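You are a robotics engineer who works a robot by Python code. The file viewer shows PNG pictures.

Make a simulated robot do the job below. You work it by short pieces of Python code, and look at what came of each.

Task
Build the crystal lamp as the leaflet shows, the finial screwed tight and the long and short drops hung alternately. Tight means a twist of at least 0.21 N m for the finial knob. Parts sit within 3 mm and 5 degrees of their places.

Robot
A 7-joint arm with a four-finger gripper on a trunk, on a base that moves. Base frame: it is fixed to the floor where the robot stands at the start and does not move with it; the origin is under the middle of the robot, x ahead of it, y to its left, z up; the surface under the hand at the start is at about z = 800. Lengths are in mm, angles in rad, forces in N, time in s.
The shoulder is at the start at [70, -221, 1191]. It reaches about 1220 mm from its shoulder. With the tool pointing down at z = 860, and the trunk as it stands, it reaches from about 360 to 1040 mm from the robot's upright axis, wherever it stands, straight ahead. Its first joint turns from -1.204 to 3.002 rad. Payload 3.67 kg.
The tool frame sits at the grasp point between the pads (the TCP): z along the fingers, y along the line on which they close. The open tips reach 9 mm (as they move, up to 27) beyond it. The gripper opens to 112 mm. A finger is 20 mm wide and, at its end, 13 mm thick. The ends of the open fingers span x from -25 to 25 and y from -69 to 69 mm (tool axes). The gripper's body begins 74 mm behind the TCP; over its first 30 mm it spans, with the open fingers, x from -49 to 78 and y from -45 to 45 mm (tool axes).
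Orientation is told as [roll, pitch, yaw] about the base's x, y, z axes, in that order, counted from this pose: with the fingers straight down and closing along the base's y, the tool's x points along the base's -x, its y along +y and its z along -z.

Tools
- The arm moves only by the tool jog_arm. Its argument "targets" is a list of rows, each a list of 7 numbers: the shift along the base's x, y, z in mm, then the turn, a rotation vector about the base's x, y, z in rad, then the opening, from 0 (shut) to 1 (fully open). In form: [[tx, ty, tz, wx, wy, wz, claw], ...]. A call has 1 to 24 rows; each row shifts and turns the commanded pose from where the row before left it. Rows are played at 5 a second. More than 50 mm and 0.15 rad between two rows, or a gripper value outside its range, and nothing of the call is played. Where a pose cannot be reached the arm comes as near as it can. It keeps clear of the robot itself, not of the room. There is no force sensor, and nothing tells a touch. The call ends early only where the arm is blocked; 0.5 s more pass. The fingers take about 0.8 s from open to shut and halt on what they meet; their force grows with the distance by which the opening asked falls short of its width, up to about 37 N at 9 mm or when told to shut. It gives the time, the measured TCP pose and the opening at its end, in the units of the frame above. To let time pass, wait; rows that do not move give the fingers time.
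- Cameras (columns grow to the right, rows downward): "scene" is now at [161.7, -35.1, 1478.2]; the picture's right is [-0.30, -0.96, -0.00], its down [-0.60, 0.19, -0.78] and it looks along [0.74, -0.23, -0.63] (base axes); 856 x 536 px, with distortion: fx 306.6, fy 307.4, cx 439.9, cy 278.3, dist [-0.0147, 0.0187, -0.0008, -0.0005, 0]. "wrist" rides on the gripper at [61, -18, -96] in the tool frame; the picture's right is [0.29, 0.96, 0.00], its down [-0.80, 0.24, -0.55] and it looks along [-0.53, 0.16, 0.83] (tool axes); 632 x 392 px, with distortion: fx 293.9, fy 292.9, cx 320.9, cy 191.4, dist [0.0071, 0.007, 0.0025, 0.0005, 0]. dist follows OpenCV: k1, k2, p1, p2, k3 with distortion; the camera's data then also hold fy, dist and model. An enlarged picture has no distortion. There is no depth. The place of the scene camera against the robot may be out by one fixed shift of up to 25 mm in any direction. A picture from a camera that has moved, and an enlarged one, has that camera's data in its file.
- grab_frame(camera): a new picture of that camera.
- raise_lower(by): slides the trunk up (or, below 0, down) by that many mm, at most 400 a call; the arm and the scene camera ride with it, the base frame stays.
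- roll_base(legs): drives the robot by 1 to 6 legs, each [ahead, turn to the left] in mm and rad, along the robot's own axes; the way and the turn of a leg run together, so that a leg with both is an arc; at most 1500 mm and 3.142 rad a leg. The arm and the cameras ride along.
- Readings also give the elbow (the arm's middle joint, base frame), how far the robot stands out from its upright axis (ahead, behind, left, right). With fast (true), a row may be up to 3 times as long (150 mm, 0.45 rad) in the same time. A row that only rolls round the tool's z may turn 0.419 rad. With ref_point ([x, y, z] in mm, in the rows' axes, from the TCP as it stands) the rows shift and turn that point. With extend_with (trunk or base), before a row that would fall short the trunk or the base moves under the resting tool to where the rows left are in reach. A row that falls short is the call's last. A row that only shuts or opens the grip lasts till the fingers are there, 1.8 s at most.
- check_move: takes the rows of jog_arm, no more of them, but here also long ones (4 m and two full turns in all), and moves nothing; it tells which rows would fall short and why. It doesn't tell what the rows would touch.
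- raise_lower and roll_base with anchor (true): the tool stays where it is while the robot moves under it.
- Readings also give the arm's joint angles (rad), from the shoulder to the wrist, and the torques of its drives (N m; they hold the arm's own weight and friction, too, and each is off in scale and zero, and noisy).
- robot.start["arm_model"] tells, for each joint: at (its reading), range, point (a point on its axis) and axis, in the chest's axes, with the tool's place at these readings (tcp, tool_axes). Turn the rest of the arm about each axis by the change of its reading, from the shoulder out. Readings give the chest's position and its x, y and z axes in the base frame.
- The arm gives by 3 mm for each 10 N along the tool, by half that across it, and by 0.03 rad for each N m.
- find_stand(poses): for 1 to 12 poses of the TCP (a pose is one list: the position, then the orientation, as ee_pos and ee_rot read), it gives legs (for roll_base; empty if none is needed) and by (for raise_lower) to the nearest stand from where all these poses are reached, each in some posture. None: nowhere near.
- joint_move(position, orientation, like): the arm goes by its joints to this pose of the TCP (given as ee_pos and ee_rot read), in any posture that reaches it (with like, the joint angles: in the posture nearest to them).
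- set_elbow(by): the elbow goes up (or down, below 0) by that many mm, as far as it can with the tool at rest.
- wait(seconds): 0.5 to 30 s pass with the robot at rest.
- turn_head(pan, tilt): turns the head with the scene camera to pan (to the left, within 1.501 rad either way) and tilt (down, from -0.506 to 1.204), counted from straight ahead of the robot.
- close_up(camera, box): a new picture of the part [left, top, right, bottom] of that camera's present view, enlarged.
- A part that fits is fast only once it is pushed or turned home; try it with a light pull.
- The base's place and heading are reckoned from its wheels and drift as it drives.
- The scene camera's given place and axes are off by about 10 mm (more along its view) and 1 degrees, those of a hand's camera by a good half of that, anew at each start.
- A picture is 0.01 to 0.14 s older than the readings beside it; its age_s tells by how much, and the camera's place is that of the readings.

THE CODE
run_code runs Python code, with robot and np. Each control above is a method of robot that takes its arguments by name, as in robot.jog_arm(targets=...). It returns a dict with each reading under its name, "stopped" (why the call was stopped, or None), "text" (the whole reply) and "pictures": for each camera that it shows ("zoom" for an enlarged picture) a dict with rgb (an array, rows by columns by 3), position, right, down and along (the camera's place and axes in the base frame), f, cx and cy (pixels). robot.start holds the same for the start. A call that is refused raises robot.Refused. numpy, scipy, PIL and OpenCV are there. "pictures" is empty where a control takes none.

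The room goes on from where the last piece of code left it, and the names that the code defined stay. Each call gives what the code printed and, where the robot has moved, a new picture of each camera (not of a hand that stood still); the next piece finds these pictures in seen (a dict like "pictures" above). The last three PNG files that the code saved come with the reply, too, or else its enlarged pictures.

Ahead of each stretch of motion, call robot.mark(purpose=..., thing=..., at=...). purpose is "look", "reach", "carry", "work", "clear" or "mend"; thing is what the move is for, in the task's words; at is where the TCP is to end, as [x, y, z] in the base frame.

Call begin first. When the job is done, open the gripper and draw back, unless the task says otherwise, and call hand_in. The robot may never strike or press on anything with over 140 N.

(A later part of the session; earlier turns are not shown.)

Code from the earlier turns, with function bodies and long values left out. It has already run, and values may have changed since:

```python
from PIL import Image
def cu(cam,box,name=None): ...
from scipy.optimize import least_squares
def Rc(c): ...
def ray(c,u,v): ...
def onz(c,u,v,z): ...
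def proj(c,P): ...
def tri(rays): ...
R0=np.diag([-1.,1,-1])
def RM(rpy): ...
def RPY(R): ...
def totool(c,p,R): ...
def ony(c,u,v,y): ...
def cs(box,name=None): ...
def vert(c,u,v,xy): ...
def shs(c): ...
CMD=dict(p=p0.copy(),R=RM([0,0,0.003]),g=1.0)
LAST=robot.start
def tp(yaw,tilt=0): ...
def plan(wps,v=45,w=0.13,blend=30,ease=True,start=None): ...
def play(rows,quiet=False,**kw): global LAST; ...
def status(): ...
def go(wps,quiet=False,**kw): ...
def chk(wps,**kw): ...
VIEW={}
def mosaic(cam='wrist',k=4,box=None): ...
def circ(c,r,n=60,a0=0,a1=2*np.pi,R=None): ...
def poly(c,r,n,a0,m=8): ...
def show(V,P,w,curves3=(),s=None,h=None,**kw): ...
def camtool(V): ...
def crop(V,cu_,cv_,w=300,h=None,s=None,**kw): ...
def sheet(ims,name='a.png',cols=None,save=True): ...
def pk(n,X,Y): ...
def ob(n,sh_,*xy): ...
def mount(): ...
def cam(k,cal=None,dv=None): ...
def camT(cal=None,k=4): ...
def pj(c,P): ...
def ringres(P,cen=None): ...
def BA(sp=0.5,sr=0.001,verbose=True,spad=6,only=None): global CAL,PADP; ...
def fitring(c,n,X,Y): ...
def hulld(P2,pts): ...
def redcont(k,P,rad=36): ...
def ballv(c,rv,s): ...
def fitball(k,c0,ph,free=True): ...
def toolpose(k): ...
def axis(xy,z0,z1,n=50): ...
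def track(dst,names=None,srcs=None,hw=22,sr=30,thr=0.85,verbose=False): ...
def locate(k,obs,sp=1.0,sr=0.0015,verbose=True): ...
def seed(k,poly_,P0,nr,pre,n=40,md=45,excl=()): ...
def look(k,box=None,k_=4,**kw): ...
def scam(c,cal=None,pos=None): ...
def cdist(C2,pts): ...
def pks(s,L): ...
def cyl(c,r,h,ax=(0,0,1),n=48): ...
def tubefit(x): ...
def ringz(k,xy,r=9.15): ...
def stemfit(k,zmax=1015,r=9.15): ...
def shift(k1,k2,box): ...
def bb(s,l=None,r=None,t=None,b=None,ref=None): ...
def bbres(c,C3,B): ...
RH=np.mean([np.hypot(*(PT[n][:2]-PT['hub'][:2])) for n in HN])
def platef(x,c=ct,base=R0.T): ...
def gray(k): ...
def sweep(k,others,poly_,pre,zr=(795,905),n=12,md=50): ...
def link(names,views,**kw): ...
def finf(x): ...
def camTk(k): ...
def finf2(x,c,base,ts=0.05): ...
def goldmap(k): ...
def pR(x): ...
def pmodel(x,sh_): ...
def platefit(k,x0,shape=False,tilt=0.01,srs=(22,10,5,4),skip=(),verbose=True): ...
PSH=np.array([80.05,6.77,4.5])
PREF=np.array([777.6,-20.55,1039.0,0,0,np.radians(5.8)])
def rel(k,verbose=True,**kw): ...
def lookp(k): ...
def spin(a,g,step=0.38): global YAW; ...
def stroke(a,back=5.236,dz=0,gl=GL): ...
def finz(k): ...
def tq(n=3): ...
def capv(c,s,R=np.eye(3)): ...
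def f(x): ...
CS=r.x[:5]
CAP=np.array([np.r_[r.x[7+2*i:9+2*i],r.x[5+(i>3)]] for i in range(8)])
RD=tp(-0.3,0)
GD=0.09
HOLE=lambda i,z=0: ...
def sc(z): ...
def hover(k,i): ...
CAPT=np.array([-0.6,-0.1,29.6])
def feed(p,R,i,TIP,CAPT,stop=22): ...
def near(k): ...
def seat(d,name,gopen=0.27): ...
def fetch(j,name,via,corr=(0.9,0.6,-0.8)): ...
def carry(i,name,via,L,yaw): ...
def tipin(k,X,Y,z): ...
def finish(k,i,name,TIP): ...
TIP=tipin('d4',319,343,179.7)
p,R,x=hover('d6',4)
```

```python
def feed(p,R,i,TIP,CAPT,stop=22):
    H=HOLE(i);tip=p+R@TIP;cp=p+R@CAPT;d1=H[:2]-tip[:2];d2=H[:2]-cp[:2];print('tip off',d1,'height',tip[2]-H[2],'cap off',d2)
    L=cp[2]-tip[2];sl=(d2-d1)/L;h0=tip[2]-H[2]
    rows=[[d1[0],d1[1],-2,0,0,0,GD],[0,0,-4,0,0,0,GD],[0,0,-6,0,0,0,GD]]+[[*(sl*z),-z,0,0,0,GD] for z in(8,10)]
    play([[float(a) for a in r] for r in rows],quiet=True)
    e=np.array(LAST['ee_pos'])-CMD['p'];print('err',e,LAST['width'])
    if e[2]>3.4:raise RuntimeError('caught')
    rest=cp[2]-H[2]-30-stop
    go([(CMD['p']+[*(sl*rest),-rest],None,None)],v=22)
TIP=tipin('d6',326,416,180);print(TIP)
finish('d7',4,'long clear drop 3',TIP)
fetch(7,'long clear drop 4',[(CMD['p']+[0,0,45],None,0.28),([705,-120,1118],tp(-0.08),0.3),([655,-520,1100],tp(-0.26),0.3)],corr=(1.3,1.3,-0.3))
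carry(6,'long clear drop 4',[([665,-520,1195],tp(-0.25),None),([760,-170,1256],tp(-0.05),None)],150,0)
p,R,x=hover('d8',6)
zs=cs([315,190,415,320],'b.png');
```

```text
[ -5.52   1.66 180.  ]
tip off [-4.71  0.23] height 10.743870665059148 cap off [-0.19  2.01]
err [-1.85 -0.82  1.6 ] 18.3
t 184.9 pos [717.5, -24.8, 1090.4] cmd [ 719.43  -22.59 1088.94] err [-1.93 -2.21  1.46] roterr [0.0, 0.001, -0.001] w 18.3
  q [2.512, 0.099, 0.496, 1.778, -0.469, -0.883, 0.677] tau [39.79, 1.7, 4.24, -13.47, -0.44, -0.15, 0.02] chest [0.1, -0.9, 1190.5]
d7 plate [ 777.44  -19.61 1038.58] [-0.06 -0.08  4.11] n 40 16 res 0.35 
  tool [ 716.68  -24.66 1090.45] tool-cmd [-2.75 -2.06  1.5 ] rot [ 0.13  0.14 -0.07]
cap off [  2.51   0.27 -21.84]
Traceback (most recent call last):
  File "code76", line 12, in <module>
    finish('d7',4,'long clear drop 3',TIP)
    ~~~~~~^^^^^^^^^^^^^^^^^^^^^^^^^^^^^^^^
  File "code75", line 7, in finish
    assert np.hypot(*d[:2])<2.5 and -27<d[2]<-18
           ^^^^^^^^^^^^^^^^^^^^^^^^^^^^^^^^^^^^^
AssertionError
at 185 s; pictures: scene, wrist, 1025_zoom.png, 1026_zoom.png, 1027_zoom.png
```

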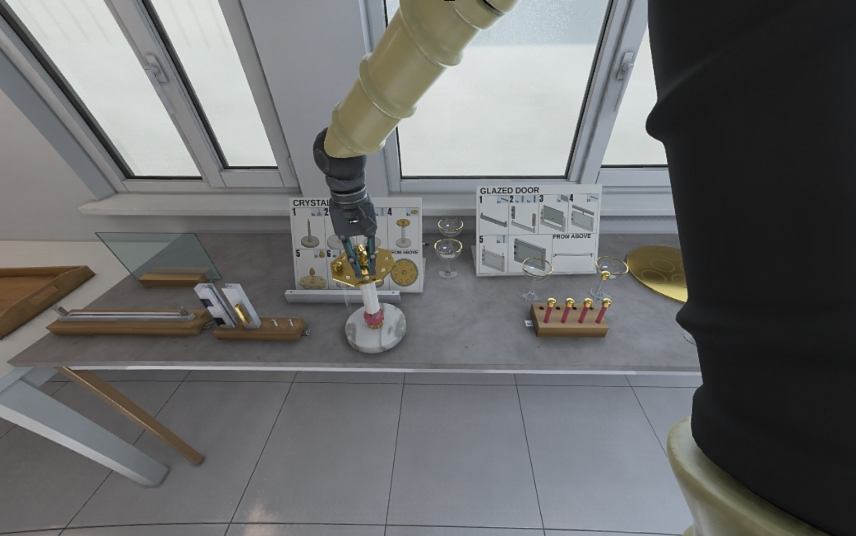

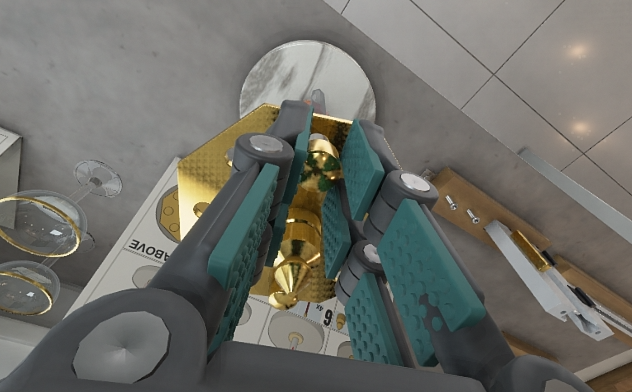

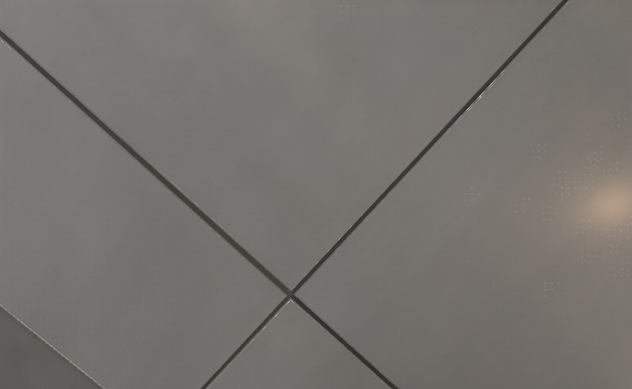

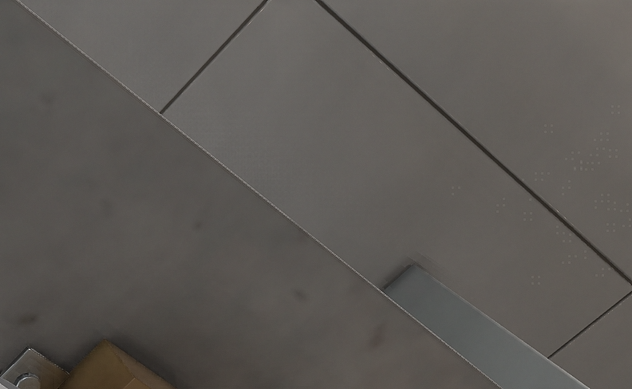

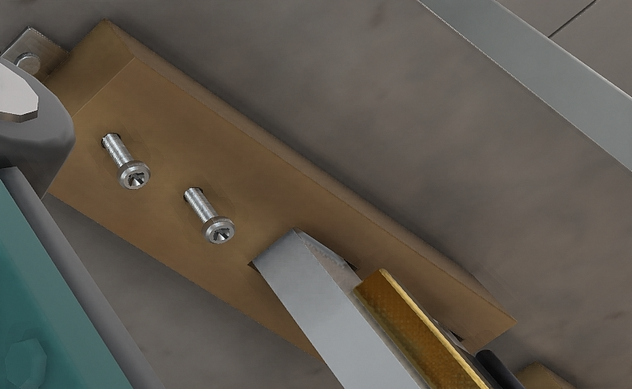

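```python
def seat(d,name,gopen=0.27):
    n=max(2,int(np.ceil(-d[2]/9)));dz=d[2]+0.3
    rows=[[d[0]*w,d[1]*w,(dz+3)/n,0,0,0,GD] for w in([0.6,0.4]+[0]*n)[:n]]+[[0,0,-3,0,0,0,GD]]
    play([[float(a) for a in r] for r in rows]);robot.mark(purpose='clear',thing=name,at=(CMD['p']+[0,0,50]).tolist());play([[0,0,0,0,0,0,gopen]],quiet=True)
seat(np.array([2.1,0.3,-20.9]),'long clear drop 3')
fetch(7,'long clear drop 4',[(CMD['p']+[0,0,45],None,0.28),([705,-120,1118],tp(-0.08),0.3),([655,-520,1100],tp(-0.26),0.3)],corr=(1.3,1.3,-0.3))
carry(6,'long clear drop 4',[([665,-520,1195],tp(-0.25),None),([760,-170,1256],tp(-0.05),None)],150,0)
p,R,x=hover('d8',6)
zs=cs([315,190,415,320],'b.png');
```

```text
t 185.9 pos [720.2, -21.8, 1069.9] cmd [ 721.53  -22.29 1068.34] err [-1.33  0.49  1.56] roterr [0.0, 0.003, -0.003] w 18.3
  q [2.487, 0.087, 0.485, 1.778, -0.473, -0.855, 0.679] tau [40.1, 2.04, 4.21, -14.07, -0.59, 0.26, -0.06] chest [-0.2, -0.9, 1190.5]
t 191.6 pos [641.1, -628.5, 987.3] cmd [ 641.51 -626.82  985.89] err [-0.41 -1.68  1.41] roterr [0.0032, 0.0001, 0.002] w 18.8
  q [2.7, 0.799, -0.188, 1.744, -0.806, -0.873, 0.288] tau [29.27, -33.12, 8.14, -10.57, -0.54, -0.08, -0.04] chest [1.1, -1.6, 1189.8]
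t 196.2 pos [782.7, -78.2, 1230.0] cmd [ 782.07  -78.33 1228.1 ] err [0.63 0.13 1.9 ] roterr [0.003, -0.001, 0.003] w 18.3
  q [2.576, 0.148, 0.461, 1.536, -0.387, -1.164, 0.489] tau [40.3, -0.49, 3.92, -15.66, -0.57, 0.02, -0.04] chest [0.4, -0.2, 1190.7]
d8 plate [ 777.33  -19.37 1038.44] [-0.04  0.03  3.96] n 186 117 res 0.26 
  tool [ 781.33  -79.34 1230.3 ] tool-cmd [-0.74 -1.01  2.2 ] rot [0.2  0.06 0.24]
at 196 s; pictures: scene, wrist, a.png, b.png
```

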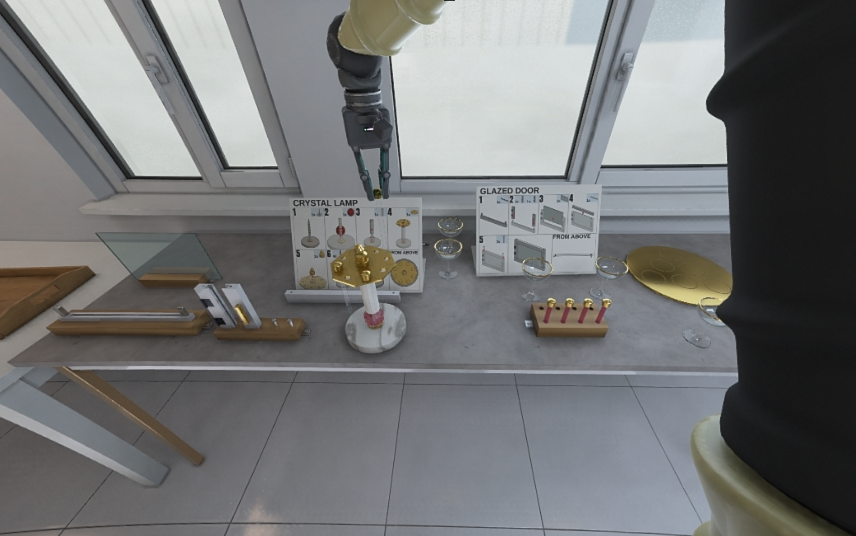

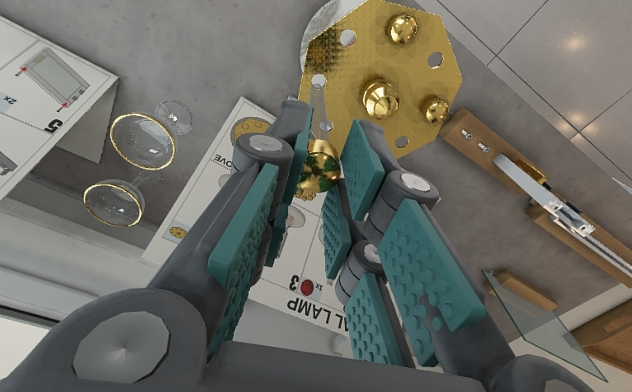

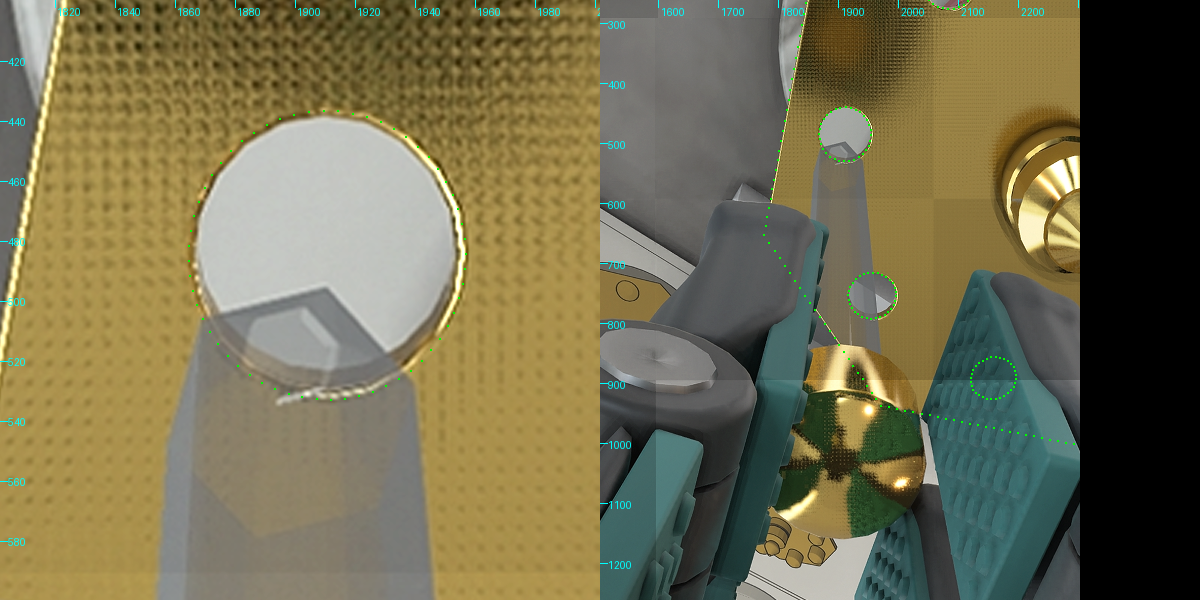

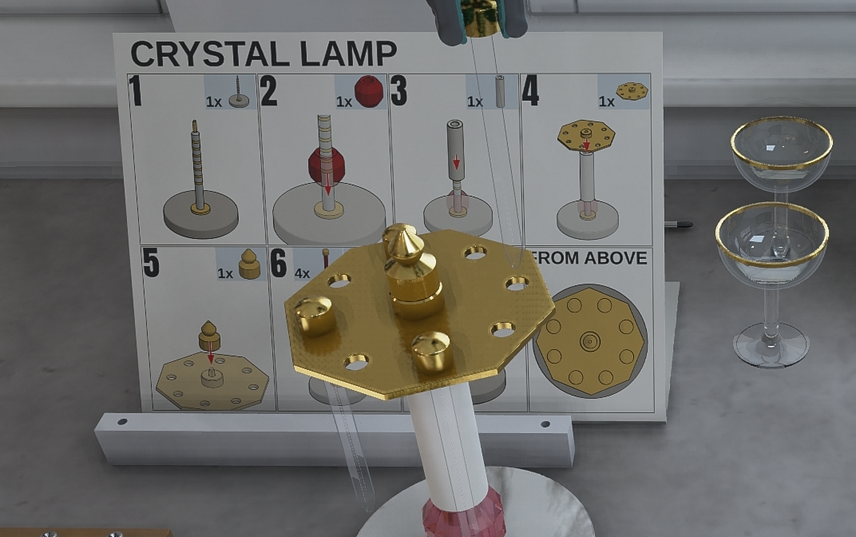

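```python
PREF[5]=np.radians(3.92)
def finish(k,i,name,TIP,gopen=0.27):
    feed(p,R,i,TIP,CAPT)
    VIEW[k]=mosaic(k=4,box=(60,0,580,260));p2,R2,x=rel(k);d=HOLE(i)-(p2+R2@CAPT);print('cap off',d)
    assert np.hypot(*d[:2])<3.2 and -27<d[2]<-18
    seat(d*[0.85,0.85,1]+[0,0,0.9],name,gopen)
TIP=tipin('d8',291,356,179.9);print(TIP)
finish('d9',6,'long clear drop 4',TIP)
fetch(0,'short red drop 1',[(CMD['p']+[0,0,45],None,0.28),([750,-170,1112],tp(-0.1),0.3),([655,-430,1050],tp(-0.28),0.3)],corr=(1.0,1.2,-0.5))
YA,YB2=np.radians(3.92+45-90),np.radians(3.92+135-90)
carry(1,'short red drop 1',[([690,-370,1130],tp(-0.4),None),([828,-100,1220],tp(YA+0.05),None)],100,YA)
def hover(k,i):
    VIEW[k]=mosaic(k=6,box=(150,0,490,215));p,R,x=rel(k,srs=(16,8,4,3));c=cam(k);hp=x[:3]+pR(x)@[RH*np.cos(i*np.pi/4),RH*np.sin(i*np.pi/4),0]
    sheet([crop(VIEW[k],1902,590,240,s=2.5,gain=1.4,curves=[pj(c,circ(hp,7.2))]),crop(VIEW[k],1902,760,800,h=1000,s=.6,gain=1.1,curves=[pj(c,pmodel(x,PSH)[0])])])
    return p,R,x
p,R,x=hover('d10',1)
zs=cs([315,190,415,320],'b.png');
```

```text
[ -3.17  -0.87 179.9 ]
tip off [-2.74  1.14] height 11.39119714115759 cap off [-0.33  0.91]
err [-0.02 -2.58 -0.1 ] 18.3
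t 199.2 pos [781.3, -76.8, 1089.1] cmd [ 781.38  -77.38 1088.4 ] err [-0.08  0.58  0.7 ] roterr [0.003, -0.001, 0.003] w 18.3
  q [2.459, 0.12, 0.41, 1.644, -0.429, -0.93, 0.524] tau [42.84, -0.25, 4.37, -14.07, -0.45, -0.19, -0.05] chest [0.9, -0.6, 1190.2]
d9 plate [ 778.22  -19.36 1037.95] [0.1  0.08 3.93] n 154 71 res 0.29 
  tool [ 780.46  -78.32 1089.98] tool-cmd [-0.92 -0.93  1.57] rot [0.2  0.06 0.18]
cap off [  0.54  -0.11 -21.38]
t 200.4 pos [779.4, -79.1, 1070.9] cmd [ 781.84  -77.48 1068.23] err [-2.44 -1.62  2.67] roterr [0.003, -0.001, 0.003] w 18.3
  q [2.436, 0.117, 0.405, 1.655, -0.442, -0.899, 0.532] tau [43.09, -0.59, 3.82, -13.52, -0.52, -0.04, -0.02] chest [1.2, -0.5, 1190.7]
t 205.4 pos [634.2, -476.2, 937.7] cmd [ 634.92 -474.63  935.75] err [-0.72 -1.57  1.95] roterr [0.001, -0.0035, 0.003] w 17.7
  q [2.567, 0.564, -0.133, 1.958, -0.714, -0.604, 0.471] tau [32.59, -21.97, 4.46, -9.2, -0.66, 0.09, -0.02] chest [-0.3, -1.2, 1190.2]
t 210.0 pos [814.6, 21.7, 1179.6] cmd [ 816.53   23.65 1178.1 ] err [-1.93 -1.95  1.5 ] roterr [-0.0024, 0.0034, -0.0] w 17.7
  q [2.506, -0.122, 0.339, 1.401, -0.12, -1.108, 1.117] tau [43.16, 7.92, -0.44, -16.67, -0.43, -0.1, -0.03] chest [0.5, -1.4, 1190.3]
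d10 plate [ 777.51  -20.52 1039.49] [0.06 0.11 3.83] n 110 49 res 0.16 
  tool [ 814.92   21.26 1179.51] tool-cmd [-1.61 -2.39  1.41] rot [-0.24  0.15 -0.02]
at 210 s; pictures: scene, wrist, a.png, b.png
```

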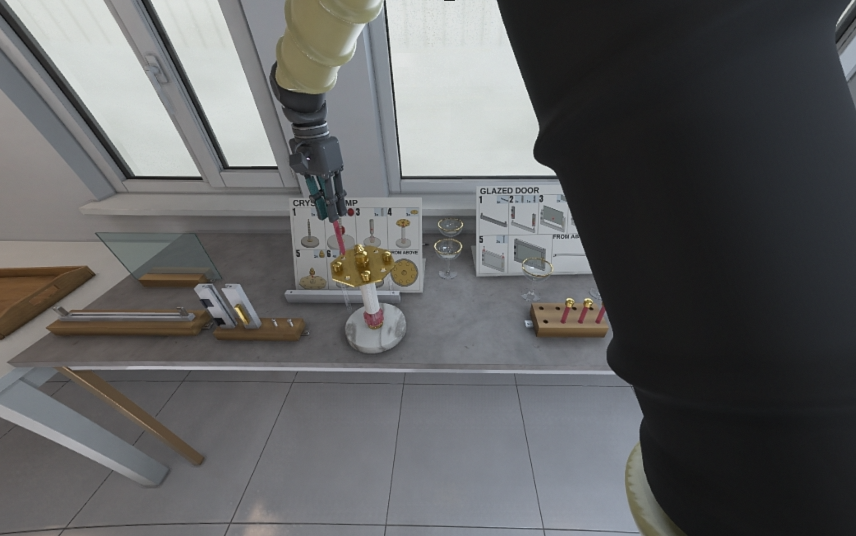

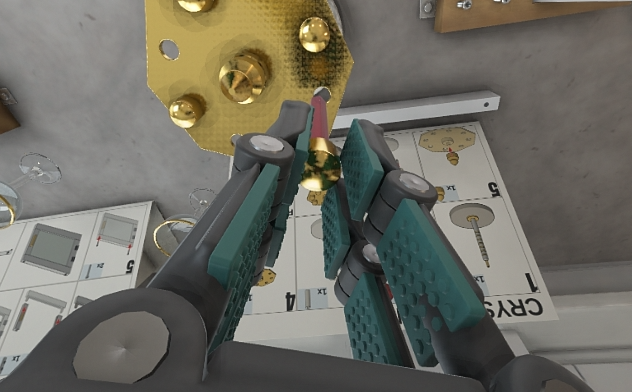

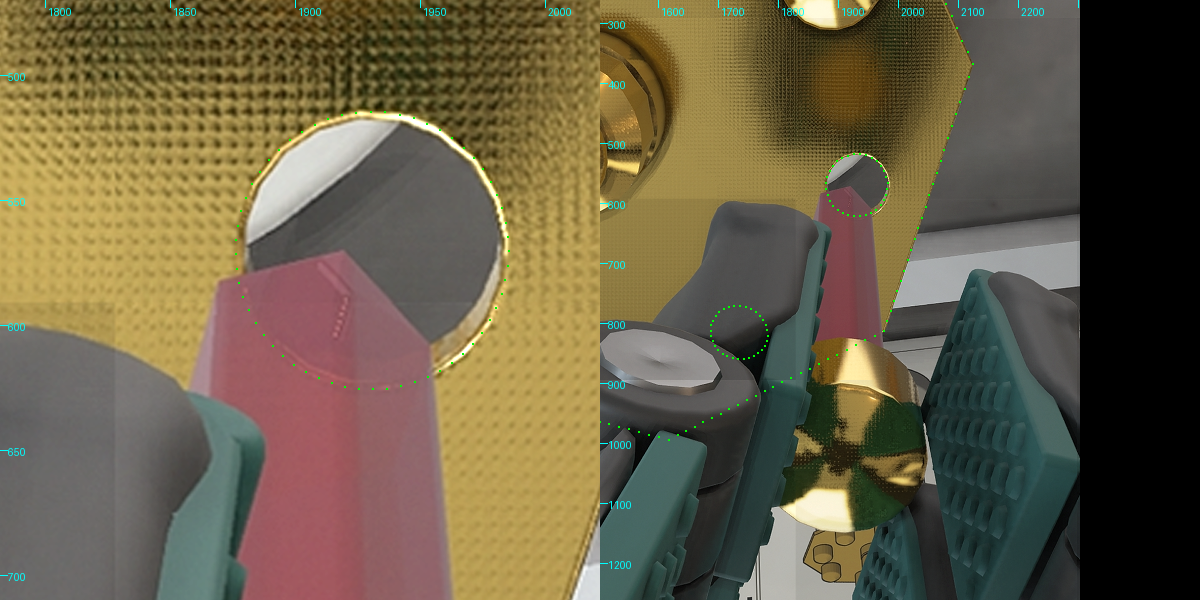

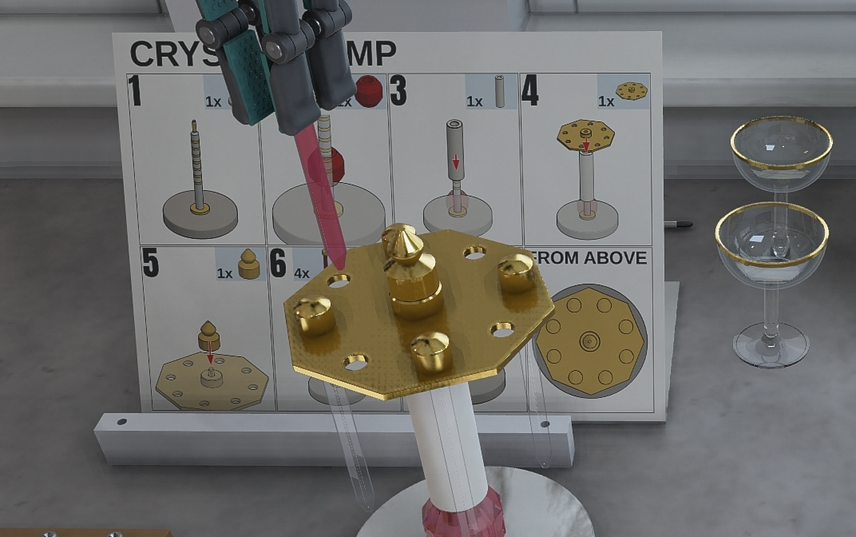

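```python
pp,RR=toolpose('d10');_,u,v=pk('a',306,303);P,e=tri([ray(cam('d10'),u,v),ray(sc(zs),340,268)]);print('tip by both',RR.T@(P-pp),e)
CAPT=np.array([-0.6,-0.1,30.9]);TIP=tipin('d10',306,303,130.9);print(TIP)
finish('d11',1,'short red drop 1',TIP,0.25)
fetch(1,'short red drop 2',[(CMD['p']+[0,0,65],None,0.27),([790,-100,1135],tp(-0.6),0.3),([645,-460,1055],tp(-0.33),0.3)],corr=(1.0,1.2,-1.3))
carry(3,'short red drop 2',[([660,-400,1130],tp(-0.05),None),([720,-100,1220],tp(YB2-0.12),None)],100,YB2)
p,R,x=hover('d12',3)
zs=cs([315,190,415,320],'b.png');
```

```text
tip by both [ -0.15  -0.54 131.14] [0.1859191858066975, 0.18591918580666258]
[ -0.24  -0.67 130.9 ]
tip off [1.4  3.13] height 9.610305874867208 cap off [0.5  2.52]
err [-1.57 -1.67  1.3 ] 17.7
t 212.9 pos [816.4, 24.9, 1091.8] cmd [ 817.25   26.32 1090.49] err [-0.85 -1.42  1.31] roterr [-0.0025, -0.0044, 0.001] w 17.7
  q [2.429, -0.145, 0.323, 1.461, -0.136, -0.963, 1.133] tau [44.42, 6.51, 0.71, -16.45, -0.07, 0.4, 0.03] chest [0.2, -0.1, 1189.8]
d11 plate [ 776.8   -20.12 1039.4 ] [ 0.02 -0.05  3.9 ] n 110 58 res 0.44 
  tool [ 815.33   25.04 1091.87] tool-cmd [-1.92 -1.28  1.38] rot [-0.25 -0.32 -0.02]
cap off [ -0.17  -1.25 -21.98]
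t 213.9 pos [814.8, 24.0, 1071.5] cmd [ 817.1    25.25 1069.71] err [-2.3  -1.25  1.79] roterr [-0.0003, -0.0064, -0.0] w 17.7
  q [2.41, -0.147, 0.318, 1.475, -0.134, -0.929, 1.131] tau [45.25, 7.67, -0.56, -15.31, -0.49, 0.0, -0.04] chest [0.4, 0.1, 1189.7]
t 219.5 pos [617.2, -523.2, 936.1] cmd [ 620.69 -520.56  934.95] err [-3.49 -2.64  1.15] roterr [-0.0024, -0.0045, 0.002] w 20.2
  q [2.602, 0.611, -0.206, 1.946, -0.721, -0.607, 0.396] tau [31.31, -25.77, 4.53, -8.99, -0.45, -0.17, -0.01] chest [0.3, -0.4, 1190.2]
t 224.2 pos [733.5, 13.8, 1179.7] cmd [ 734.6    17.18 1178.1 ] err [-1.1  -3.38  1.6 ] roterr [-0.0006, -0.0022, -0.0008] w 20.2
  q [2.52, 0.14, 0.641, 1.651, -0.52, -1.086, -0.106] tau [40.1, 2.58, 6.47, -14.58, -0.5, -0.19, -0.02] chest [0.3, -0.2, 1190.2]
d12 plate [ 778.24  -21.15 1038.  ] [0.   0.05 3.8 ] n 110 49 res 0.23 
  tool [ 731.94   12.58 1178.59] tool-cmd [-2.66 -4.6   0.49] rot [ 0.06 -0.22 -0.03]
at 224 s; pictures: scene, wrist, a.png, b.png
```

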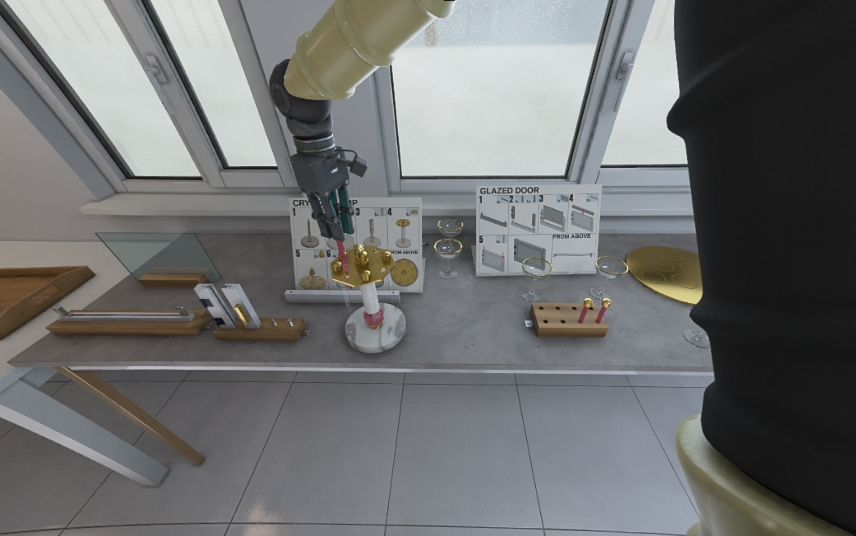

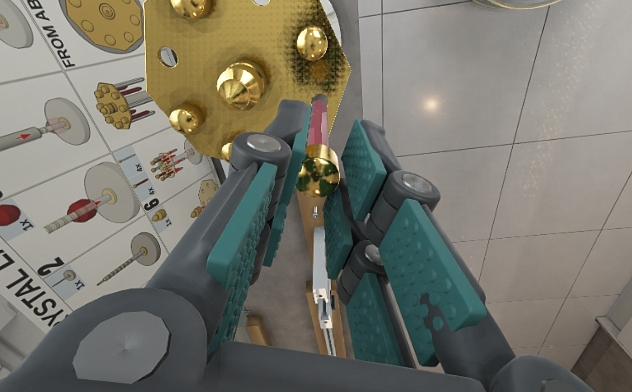

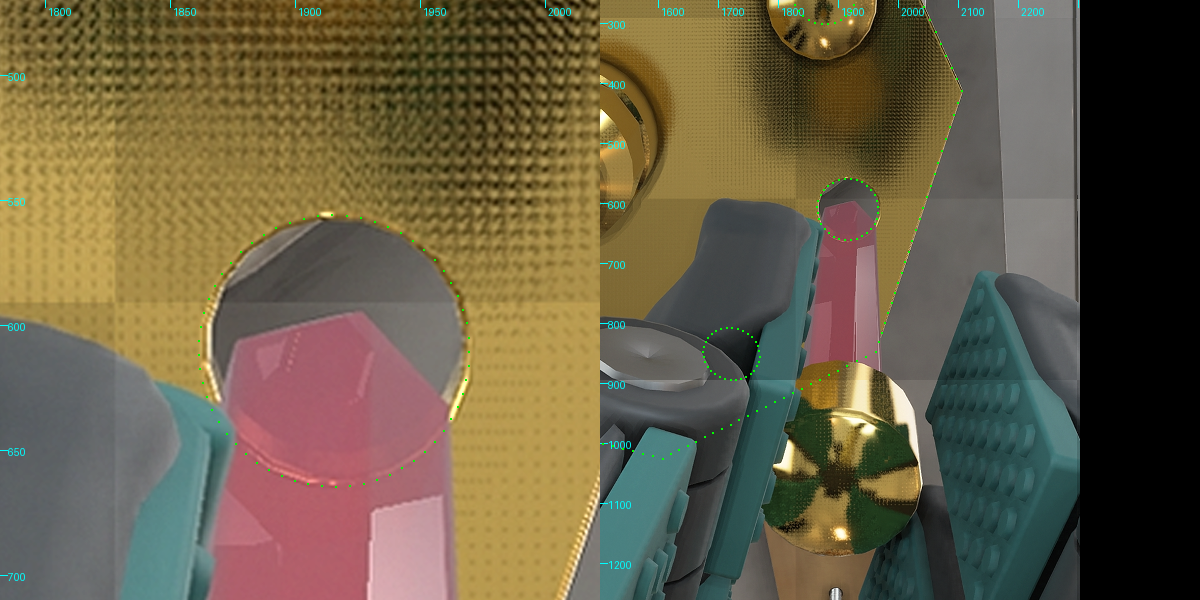

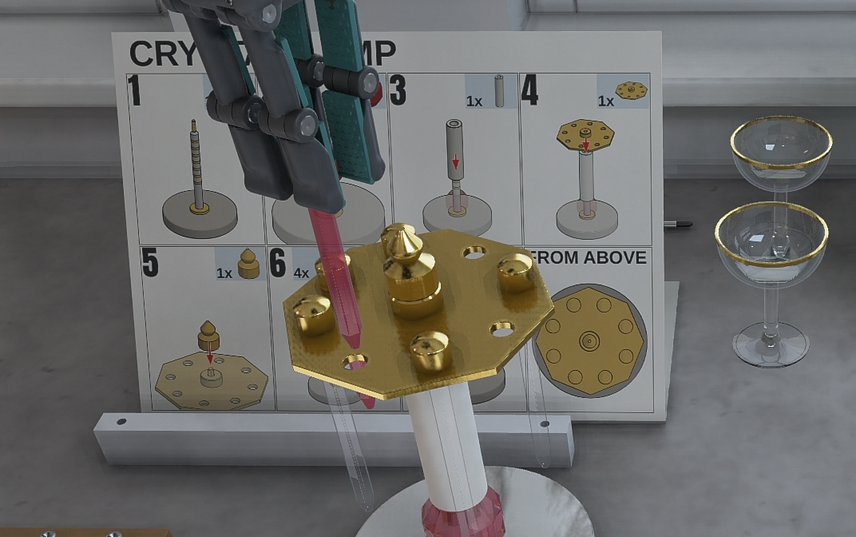

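```python
pp,RR=toolpose('d12');_,u,v=pk('a',328,362);P,e=tri([ray(cam('d12'),u,v),ray(sc(zs),355,345)]);TIP=RR.T@(P-pp);print('tip by both',TIP,e)
S=pks('a',[(797,378),(820,363),(850,360),(885,372),(910,400),(920,450),(918,505),(890,543),(845,556),(800,545),(770,515),(762,480)]);ct=camTk('d12')
r=least_squares(lambda x:np.r_[hulld(pj(ct,capv(x,CS,R0.T)),S),(x[2]-(TIP[2]-100))*5],[0,0,29]);print('cap in tool',r.x,r.fun.round(1));CAPT=r.x
TIP=tipin('d12',328,362,CAPT[2]+100);print(TIP,HOLE(3)-(p+R@TIP))
sheet([crop(VIEW['d12'],1902,980,500,s=1,curves=[pj(ct,capv(CAPT,CS,R0.T))])],'c.png')
```

```text
tip by both [ -2.38   1.36 127.07] [0.7444479800252906, 0.7444479800252188]
cap in tool [-2.13  0.48 28.49] [-5.7  1.3  1.9  0.4 -3.3 -4.8 -7.1  0.5  0.9 -0.7 -4.4 -6.6  7.1]
[ -2.13   1.05 128.49] [  0.82   2.56 -11.1 ]
at 224 s; pictures: c.png
```

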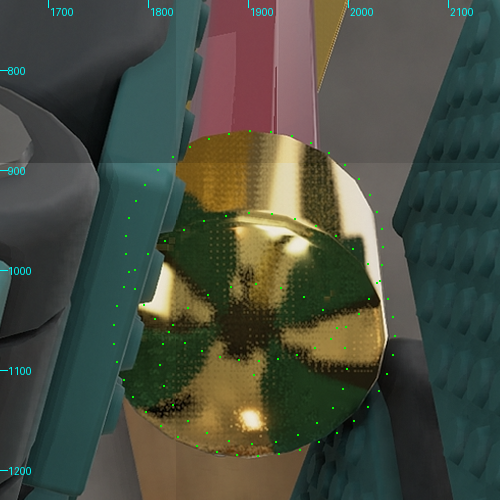

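```python
CAPT=np.array([-2.6,0.55,29.4]);TIP=tipin('d12',328,362,129.2)
finish('d13',3,'short red drop 2',TIP,0.26)
fetch(2,'short red drop 3',[(CMD['p']+[0,0,62],None,0.27),([705,-110,1130],tp(0.55),0.3),([628,-490,1055],tp(-0.25),0.3)],corr=(2.2,1.8,-1.2))
carry(7,'short red drop 3',[([665,-450,1130],tp(-0.05),None),([800,-140,1215],tp(YB2-0.1),None)],100,YB2)
p,R,x=hover('d14',7)
zs=cs([315,190,415,320],'b.png');
```

```text
tip off [0.74 2.38] height 10.395236787221393 cap off [0.52 2.64]
err [-2.7  -1.41  0.7 ] 20.2
t 226.8 pos [733.3, 17.0, 1090.1] cmd [ 735.17   19.76 1089.9 ] err [-1.87 -2.76  0.2 ] roterr [-0.0035, -0.0009, 0.0012] w 20.2
  q [2.436, 0.101, 0.602, 1.698, -0.562, -0.951, -0.072] tau [42.36, 2.03, 6.9, -14.59, -0.53, 0.85, 0.01] chest [0.1, -0.1, 1189.4]
d13 plate [ 778.6   -20.78 1038.56] [0.15 0.06 3.85] n 69 39 res 0.43 
  tool [ 732.82   17.39 1090.06] tool-cmd [-2.35 -2.37  0.16] rot [-0.2   0.04 -0.  ]
cap off [ -0.23  -2.04 -21.65]
t 227.9 pos [733.0, 18.0, 1071.1] cmd [ 734.98   18.03 1069.45] err [-1.98 -0.03  1.65] roterr [0.0024, -0.0034, -0.0008] w 20.2
  q [2.419, 0.096, 0.588, 1.712, -0.571, -0.911, -0.066] tau [42.61, 2.09, 5.64, -13.23, -0.57, -0.03, -0.02] chest [0.3, -0.0, 1189.4]
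t 233.7 pos [606.6, -567.8, 936.1] cmd [ 607.37 -565.17  935.05] err [-0.77 -2.63  1.05] roterr [-0.0043, -0.0039, -0.003] w 18.1
  q [2.625, 0.63, -0.281, 1.913, -0.674, -0.611, 0.29] tau [30.66, -27.05, 4.58, -9.69, -0.45, -0.2, -0.07] chest [0.3, -0.8, 1191.5]
t 238.3 pos [821.2, -60.1, 1181.2] cmd [ 822.06  -59.06 1178.1 ] err [-0.86 -1.04  3.1 ] roterr [0.0028, 0.0002, 0.0032] w 18.1
  q [2.433, 0.169, 0.557, 1.456, -0.513, -1.166, -0.286] tau [44.7, -0.43, 5.94, -15.66, -0.58, -0.12, -0.01] chest [-0.5, -0.6, 1190.4]
d14 plate [ 777.37  -21.04 1038.73] [0.13 0.13 3.82] n 114 43 res 0.22 
  tool [ 819.54  -60.55 1181.3 ] tool-cmd [-2.52 -1.49  3.2 ] rot [0.05 0.12 0.18]
at 238 s; pictures: scene, wrist, a.png, b.png
```

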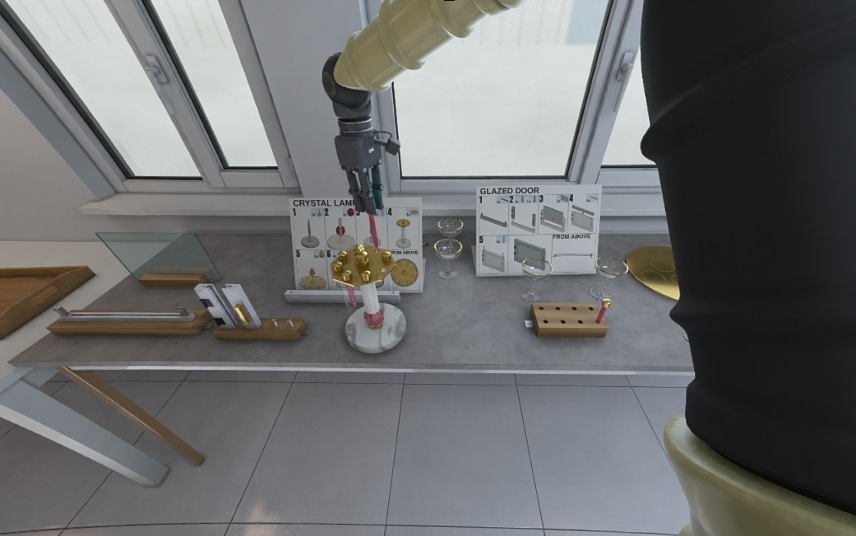

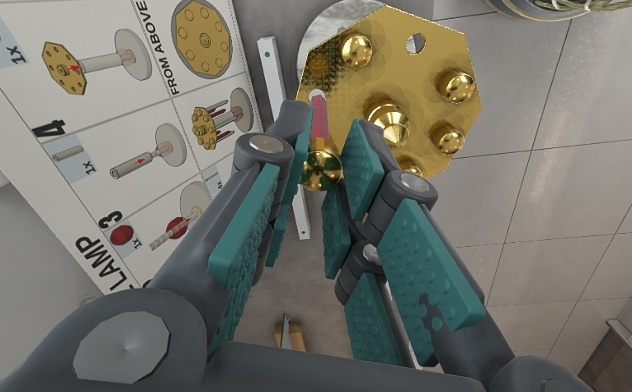

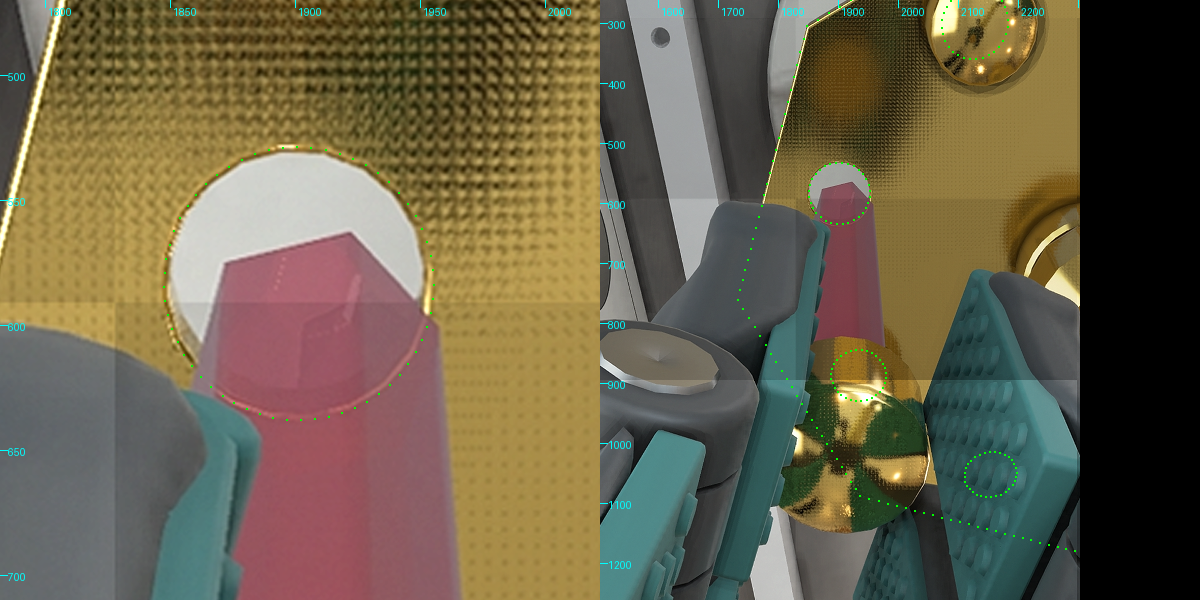

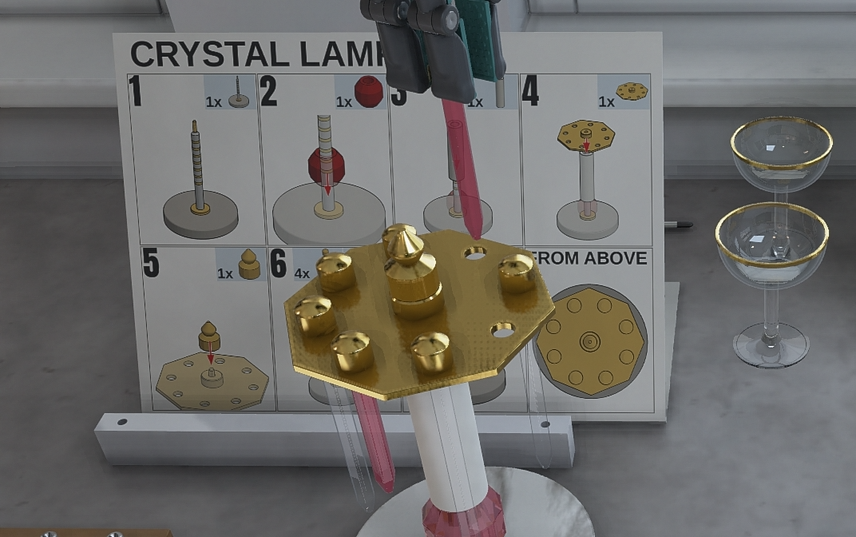

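```python
CAPT=np.array([-0.3,0.2,30.4]);TIP=tipin('d14',315,286,130.4);print(TIP)
finish('d15',7,'short red drop 3',TIP,0.25)
fetch(3,'short red drop 4',[(CMD['p']+[0,0,50],None,0.27),([790,-150,1118],tp(0.6),0.3),([615,-535,1055],tp(-0.25),0.3)],corr=(1.8,2.0,-1.5))
carry(5,'short red drop 4',[([630,-490,1130],tp(-0.38),None),([722,-150,1212],tp(YA+0.04),None)],100,YA)
p,R,x=hover('d16',5)
zs=cs([315,190,415,320],'b.png');
```

```text
[  0.84  -0.5  130.4 ]
tip off [2.22 2.73] height 11.898277800741653 cap off [1.8 1.5]
err [-0.91 -1.26  1.2 ] 18.1
t 240.8 pos [822.3, -57.6, 1088.0] cmd [ 823.95  -57.29 1088.2 ] err [-1.65 -0.31 -0.2 ] roterr [0.0033, 0.0038, 0.0042] w 18.1
  q [2.349, 0.154, 0.522, 1.504, -0.546, -1.03, -0.262] tau [47.17, 0.82, 5.55, -15.29, -1.04, 0.12, -0.03] chest [-0.6, -0.6, 1190.5]
d15 plate [ 777.55  -18.96 1037.23] [0.09 0.12 3.85] n 115 36 res 0.35 
  tool [ 822.8   -58.71 1088.52] tool-cmd [-1.16 -1.43  0.31] rot [0.23 0.27 0.18]
cap off [ -1.37  -0.44 -19.12]
t 241.9 pos [822.6, -58.6, 1072.3] cmd [ 822.79  -57.66 1070.28] err [-0.19 -0.94  2.02] roterr [0.0029, -0.0012, 0.0012] w 18.1
  q [2.334, 0.159, 0.524, 1.522, -0.571, -0.998, -0.243] tau [46.61, 0.55, 5.45, -14.34, -0.87, -0.06, -0.08] chest [-0.5, -0.8, 1190.4]
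t 247.4 pos [590.3, -614.0, 935.9] cmd [ 592.82 -610.86  934.75] err [-2.52 -3.14  1.15] roterr [-0.0025, -0.0013, -0.0] w 19.8
  q [2.655, 0.67, -0.349, 1.878, -0.653, -0.63, 0.187] tau [28.03, -29.84, 4.37, -8.81, -0.52, 0.02, 0.0] chest [1.8, -1.3, 1191.6]
t 252.0 pos [737.8, -64.5, 1179.3] cmd [ 740.29  -63.81 1178.1 ] err [-2.49 -0.69  1.2 ] roterr [-0.0002, 0.0028, 0.002] w 19.8
  q [2.681, -0.091, 0.22, 1.693, -0.024, -0.981, 0.965] tau [36.93, 5.73, -1.77, -15.88, -0.44, -0.04, -0.06] chest [2.1, -0.8, 1191.1]
d16 plate [ 776.64  -19.98 1038.38] [0.07 0.04 3.81] n 112 21 res 0.2 
  tool [ 738.22  -65.92 1178.87] tool-cmd [-2.07 -2.11  0.77] rot [-0.11  0.14  0.21]
at 252 s; pictures: scene, wrist, a.png, b.png
```

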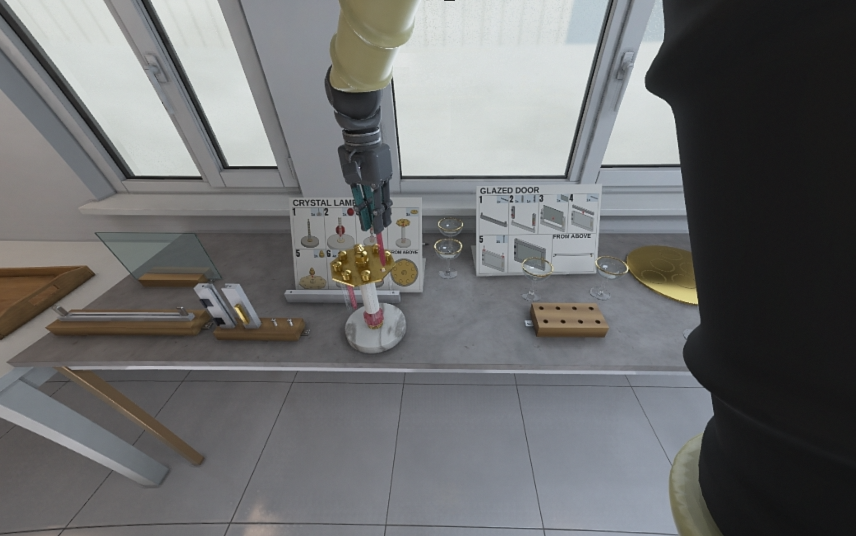

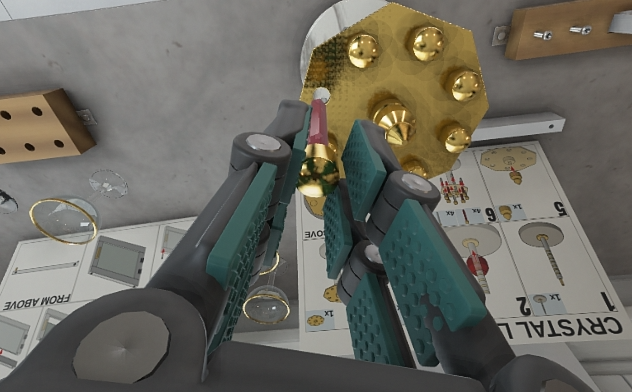

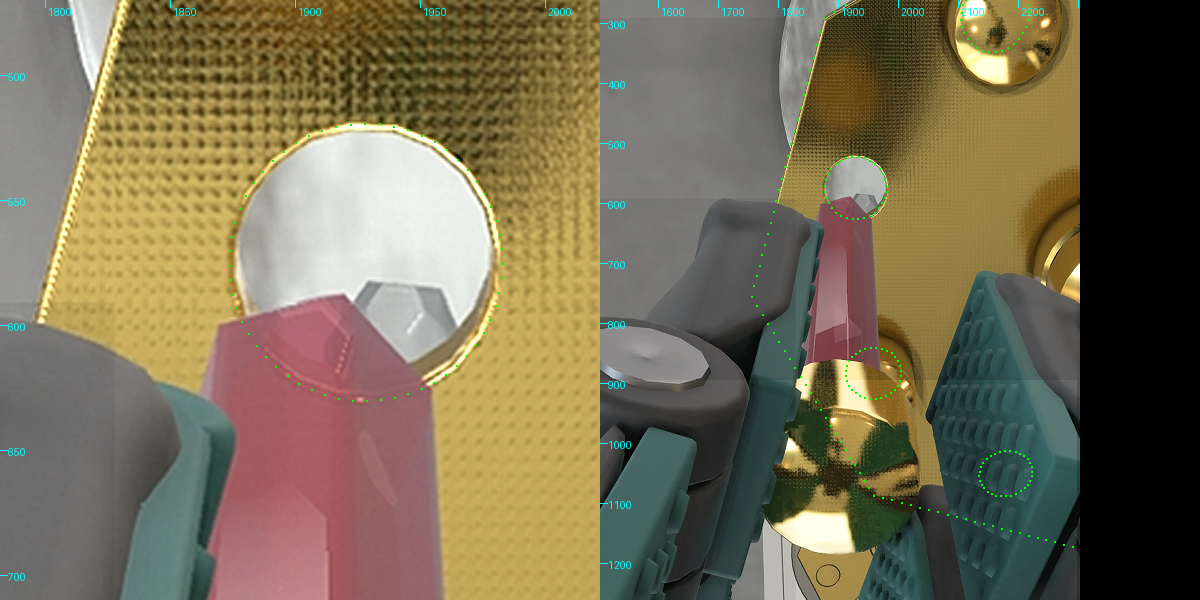

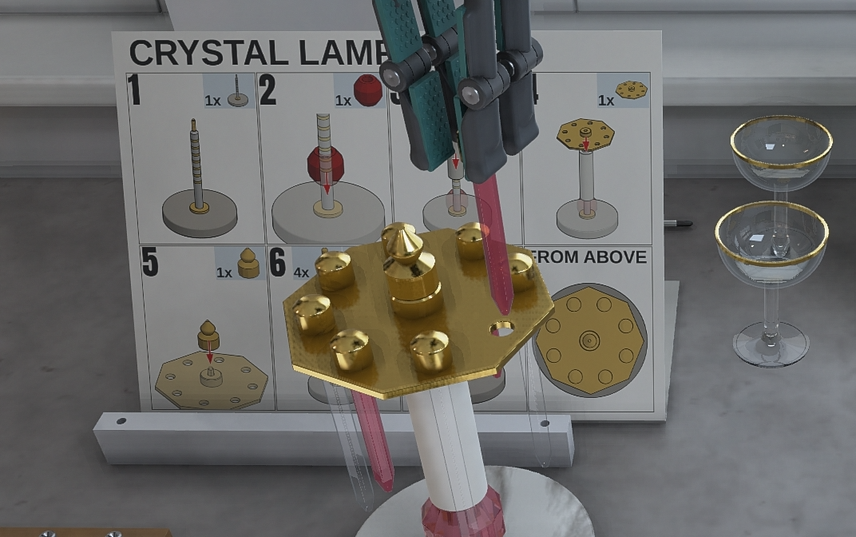

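```python
CAPT=np.array([-2.5,0.3,29.6]);TIP=tipin('d16',308,345,129.4);print(TIP)
finish('d17',5,'short red drop 4',TIP,0.26)
robot.mark(purpose='clear',thing='finished lamp',at=[640,-190,1190])
go([(CMD['p']+[0,0,60],None,0.3),([640,-190,1190],tp(-0.2),1.0)],v=35,blend=15)
VIEW['e0']=mosaic(k=4)
za=cs([320,235,420,360],'a.png');zb=cs([328,240,398,295],'b.png')
Image.fromarray(VIEW['e0']['rgb']).resize((1264,784),Image.LANCZOS).save('c.png')
```

```text
[ -1.84  -0.09 129.4 ]
tip off [0.23 3.16] height 10.46729943627679 cap off [-0.76  3.11]
err [-2.05 -1.24 -0.7 ] 19.8
t 254.6 pos [736.9, -63.6, 1090.7] cmd [ 739.77  -60.69 1089.83] err [-2.87 -2.91  0.87] roterr [-0.0017, 0.0041, 0.002] w 19.8
  q [2.587, -0.108, 0.213, 1.751, -0.033, -0.829, 0.974] tau [38.54, 5.45, -2.29, -15.17, -0.51, -0.16, -0.04] chest [0.3, 0.9, 1189.5]
d17 plate [ 777.51  -19.99 1039.15] [ 0.3  -0.02  3.75] n 65 15 res 0.12 
  tool [ 737.68  -63.33 1090.48] tool-cmd [-2.09 -2.64  0.64] rot [-0.08  0.05  0.16]
cap off [ -0.26   0.5  -21.88]
t 255.6 pos [737.7, -62.6, 1069.8] cmd [ 739.54  -60.26 1069.16] err [-1.84 -2.34  0.64] roterr [-0.003, 0.0026, 0.002] w 19.8
  q [2.564, -0.115, 0.211, 1.763, -0.031, -0.792, 0.976] tau [39.71, 5.36, -2.35, -14.26, -0.5, -0.07, 0.03] chest [0.2, 0.8, 1189.5]
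t 258.6 pos [637.7, -191.8, 1189.9] cmd [ 640. -190. 1190.] err [-2.3 -1.8 -0.1] roterr [0.0029, -0.0057, 0.001] w 111.9
  q [2.855, 0.178, 0.195, 1.986, -0.281, -0.916, 0.511] tau [28.52, -6.13, 1.82, -14.8, -0.41, -0.18, 0.0] chest [0.4, 0.3, 1190.3]
at 259 s; pictures: scene, wrist, a.png, b.png, c.png
```

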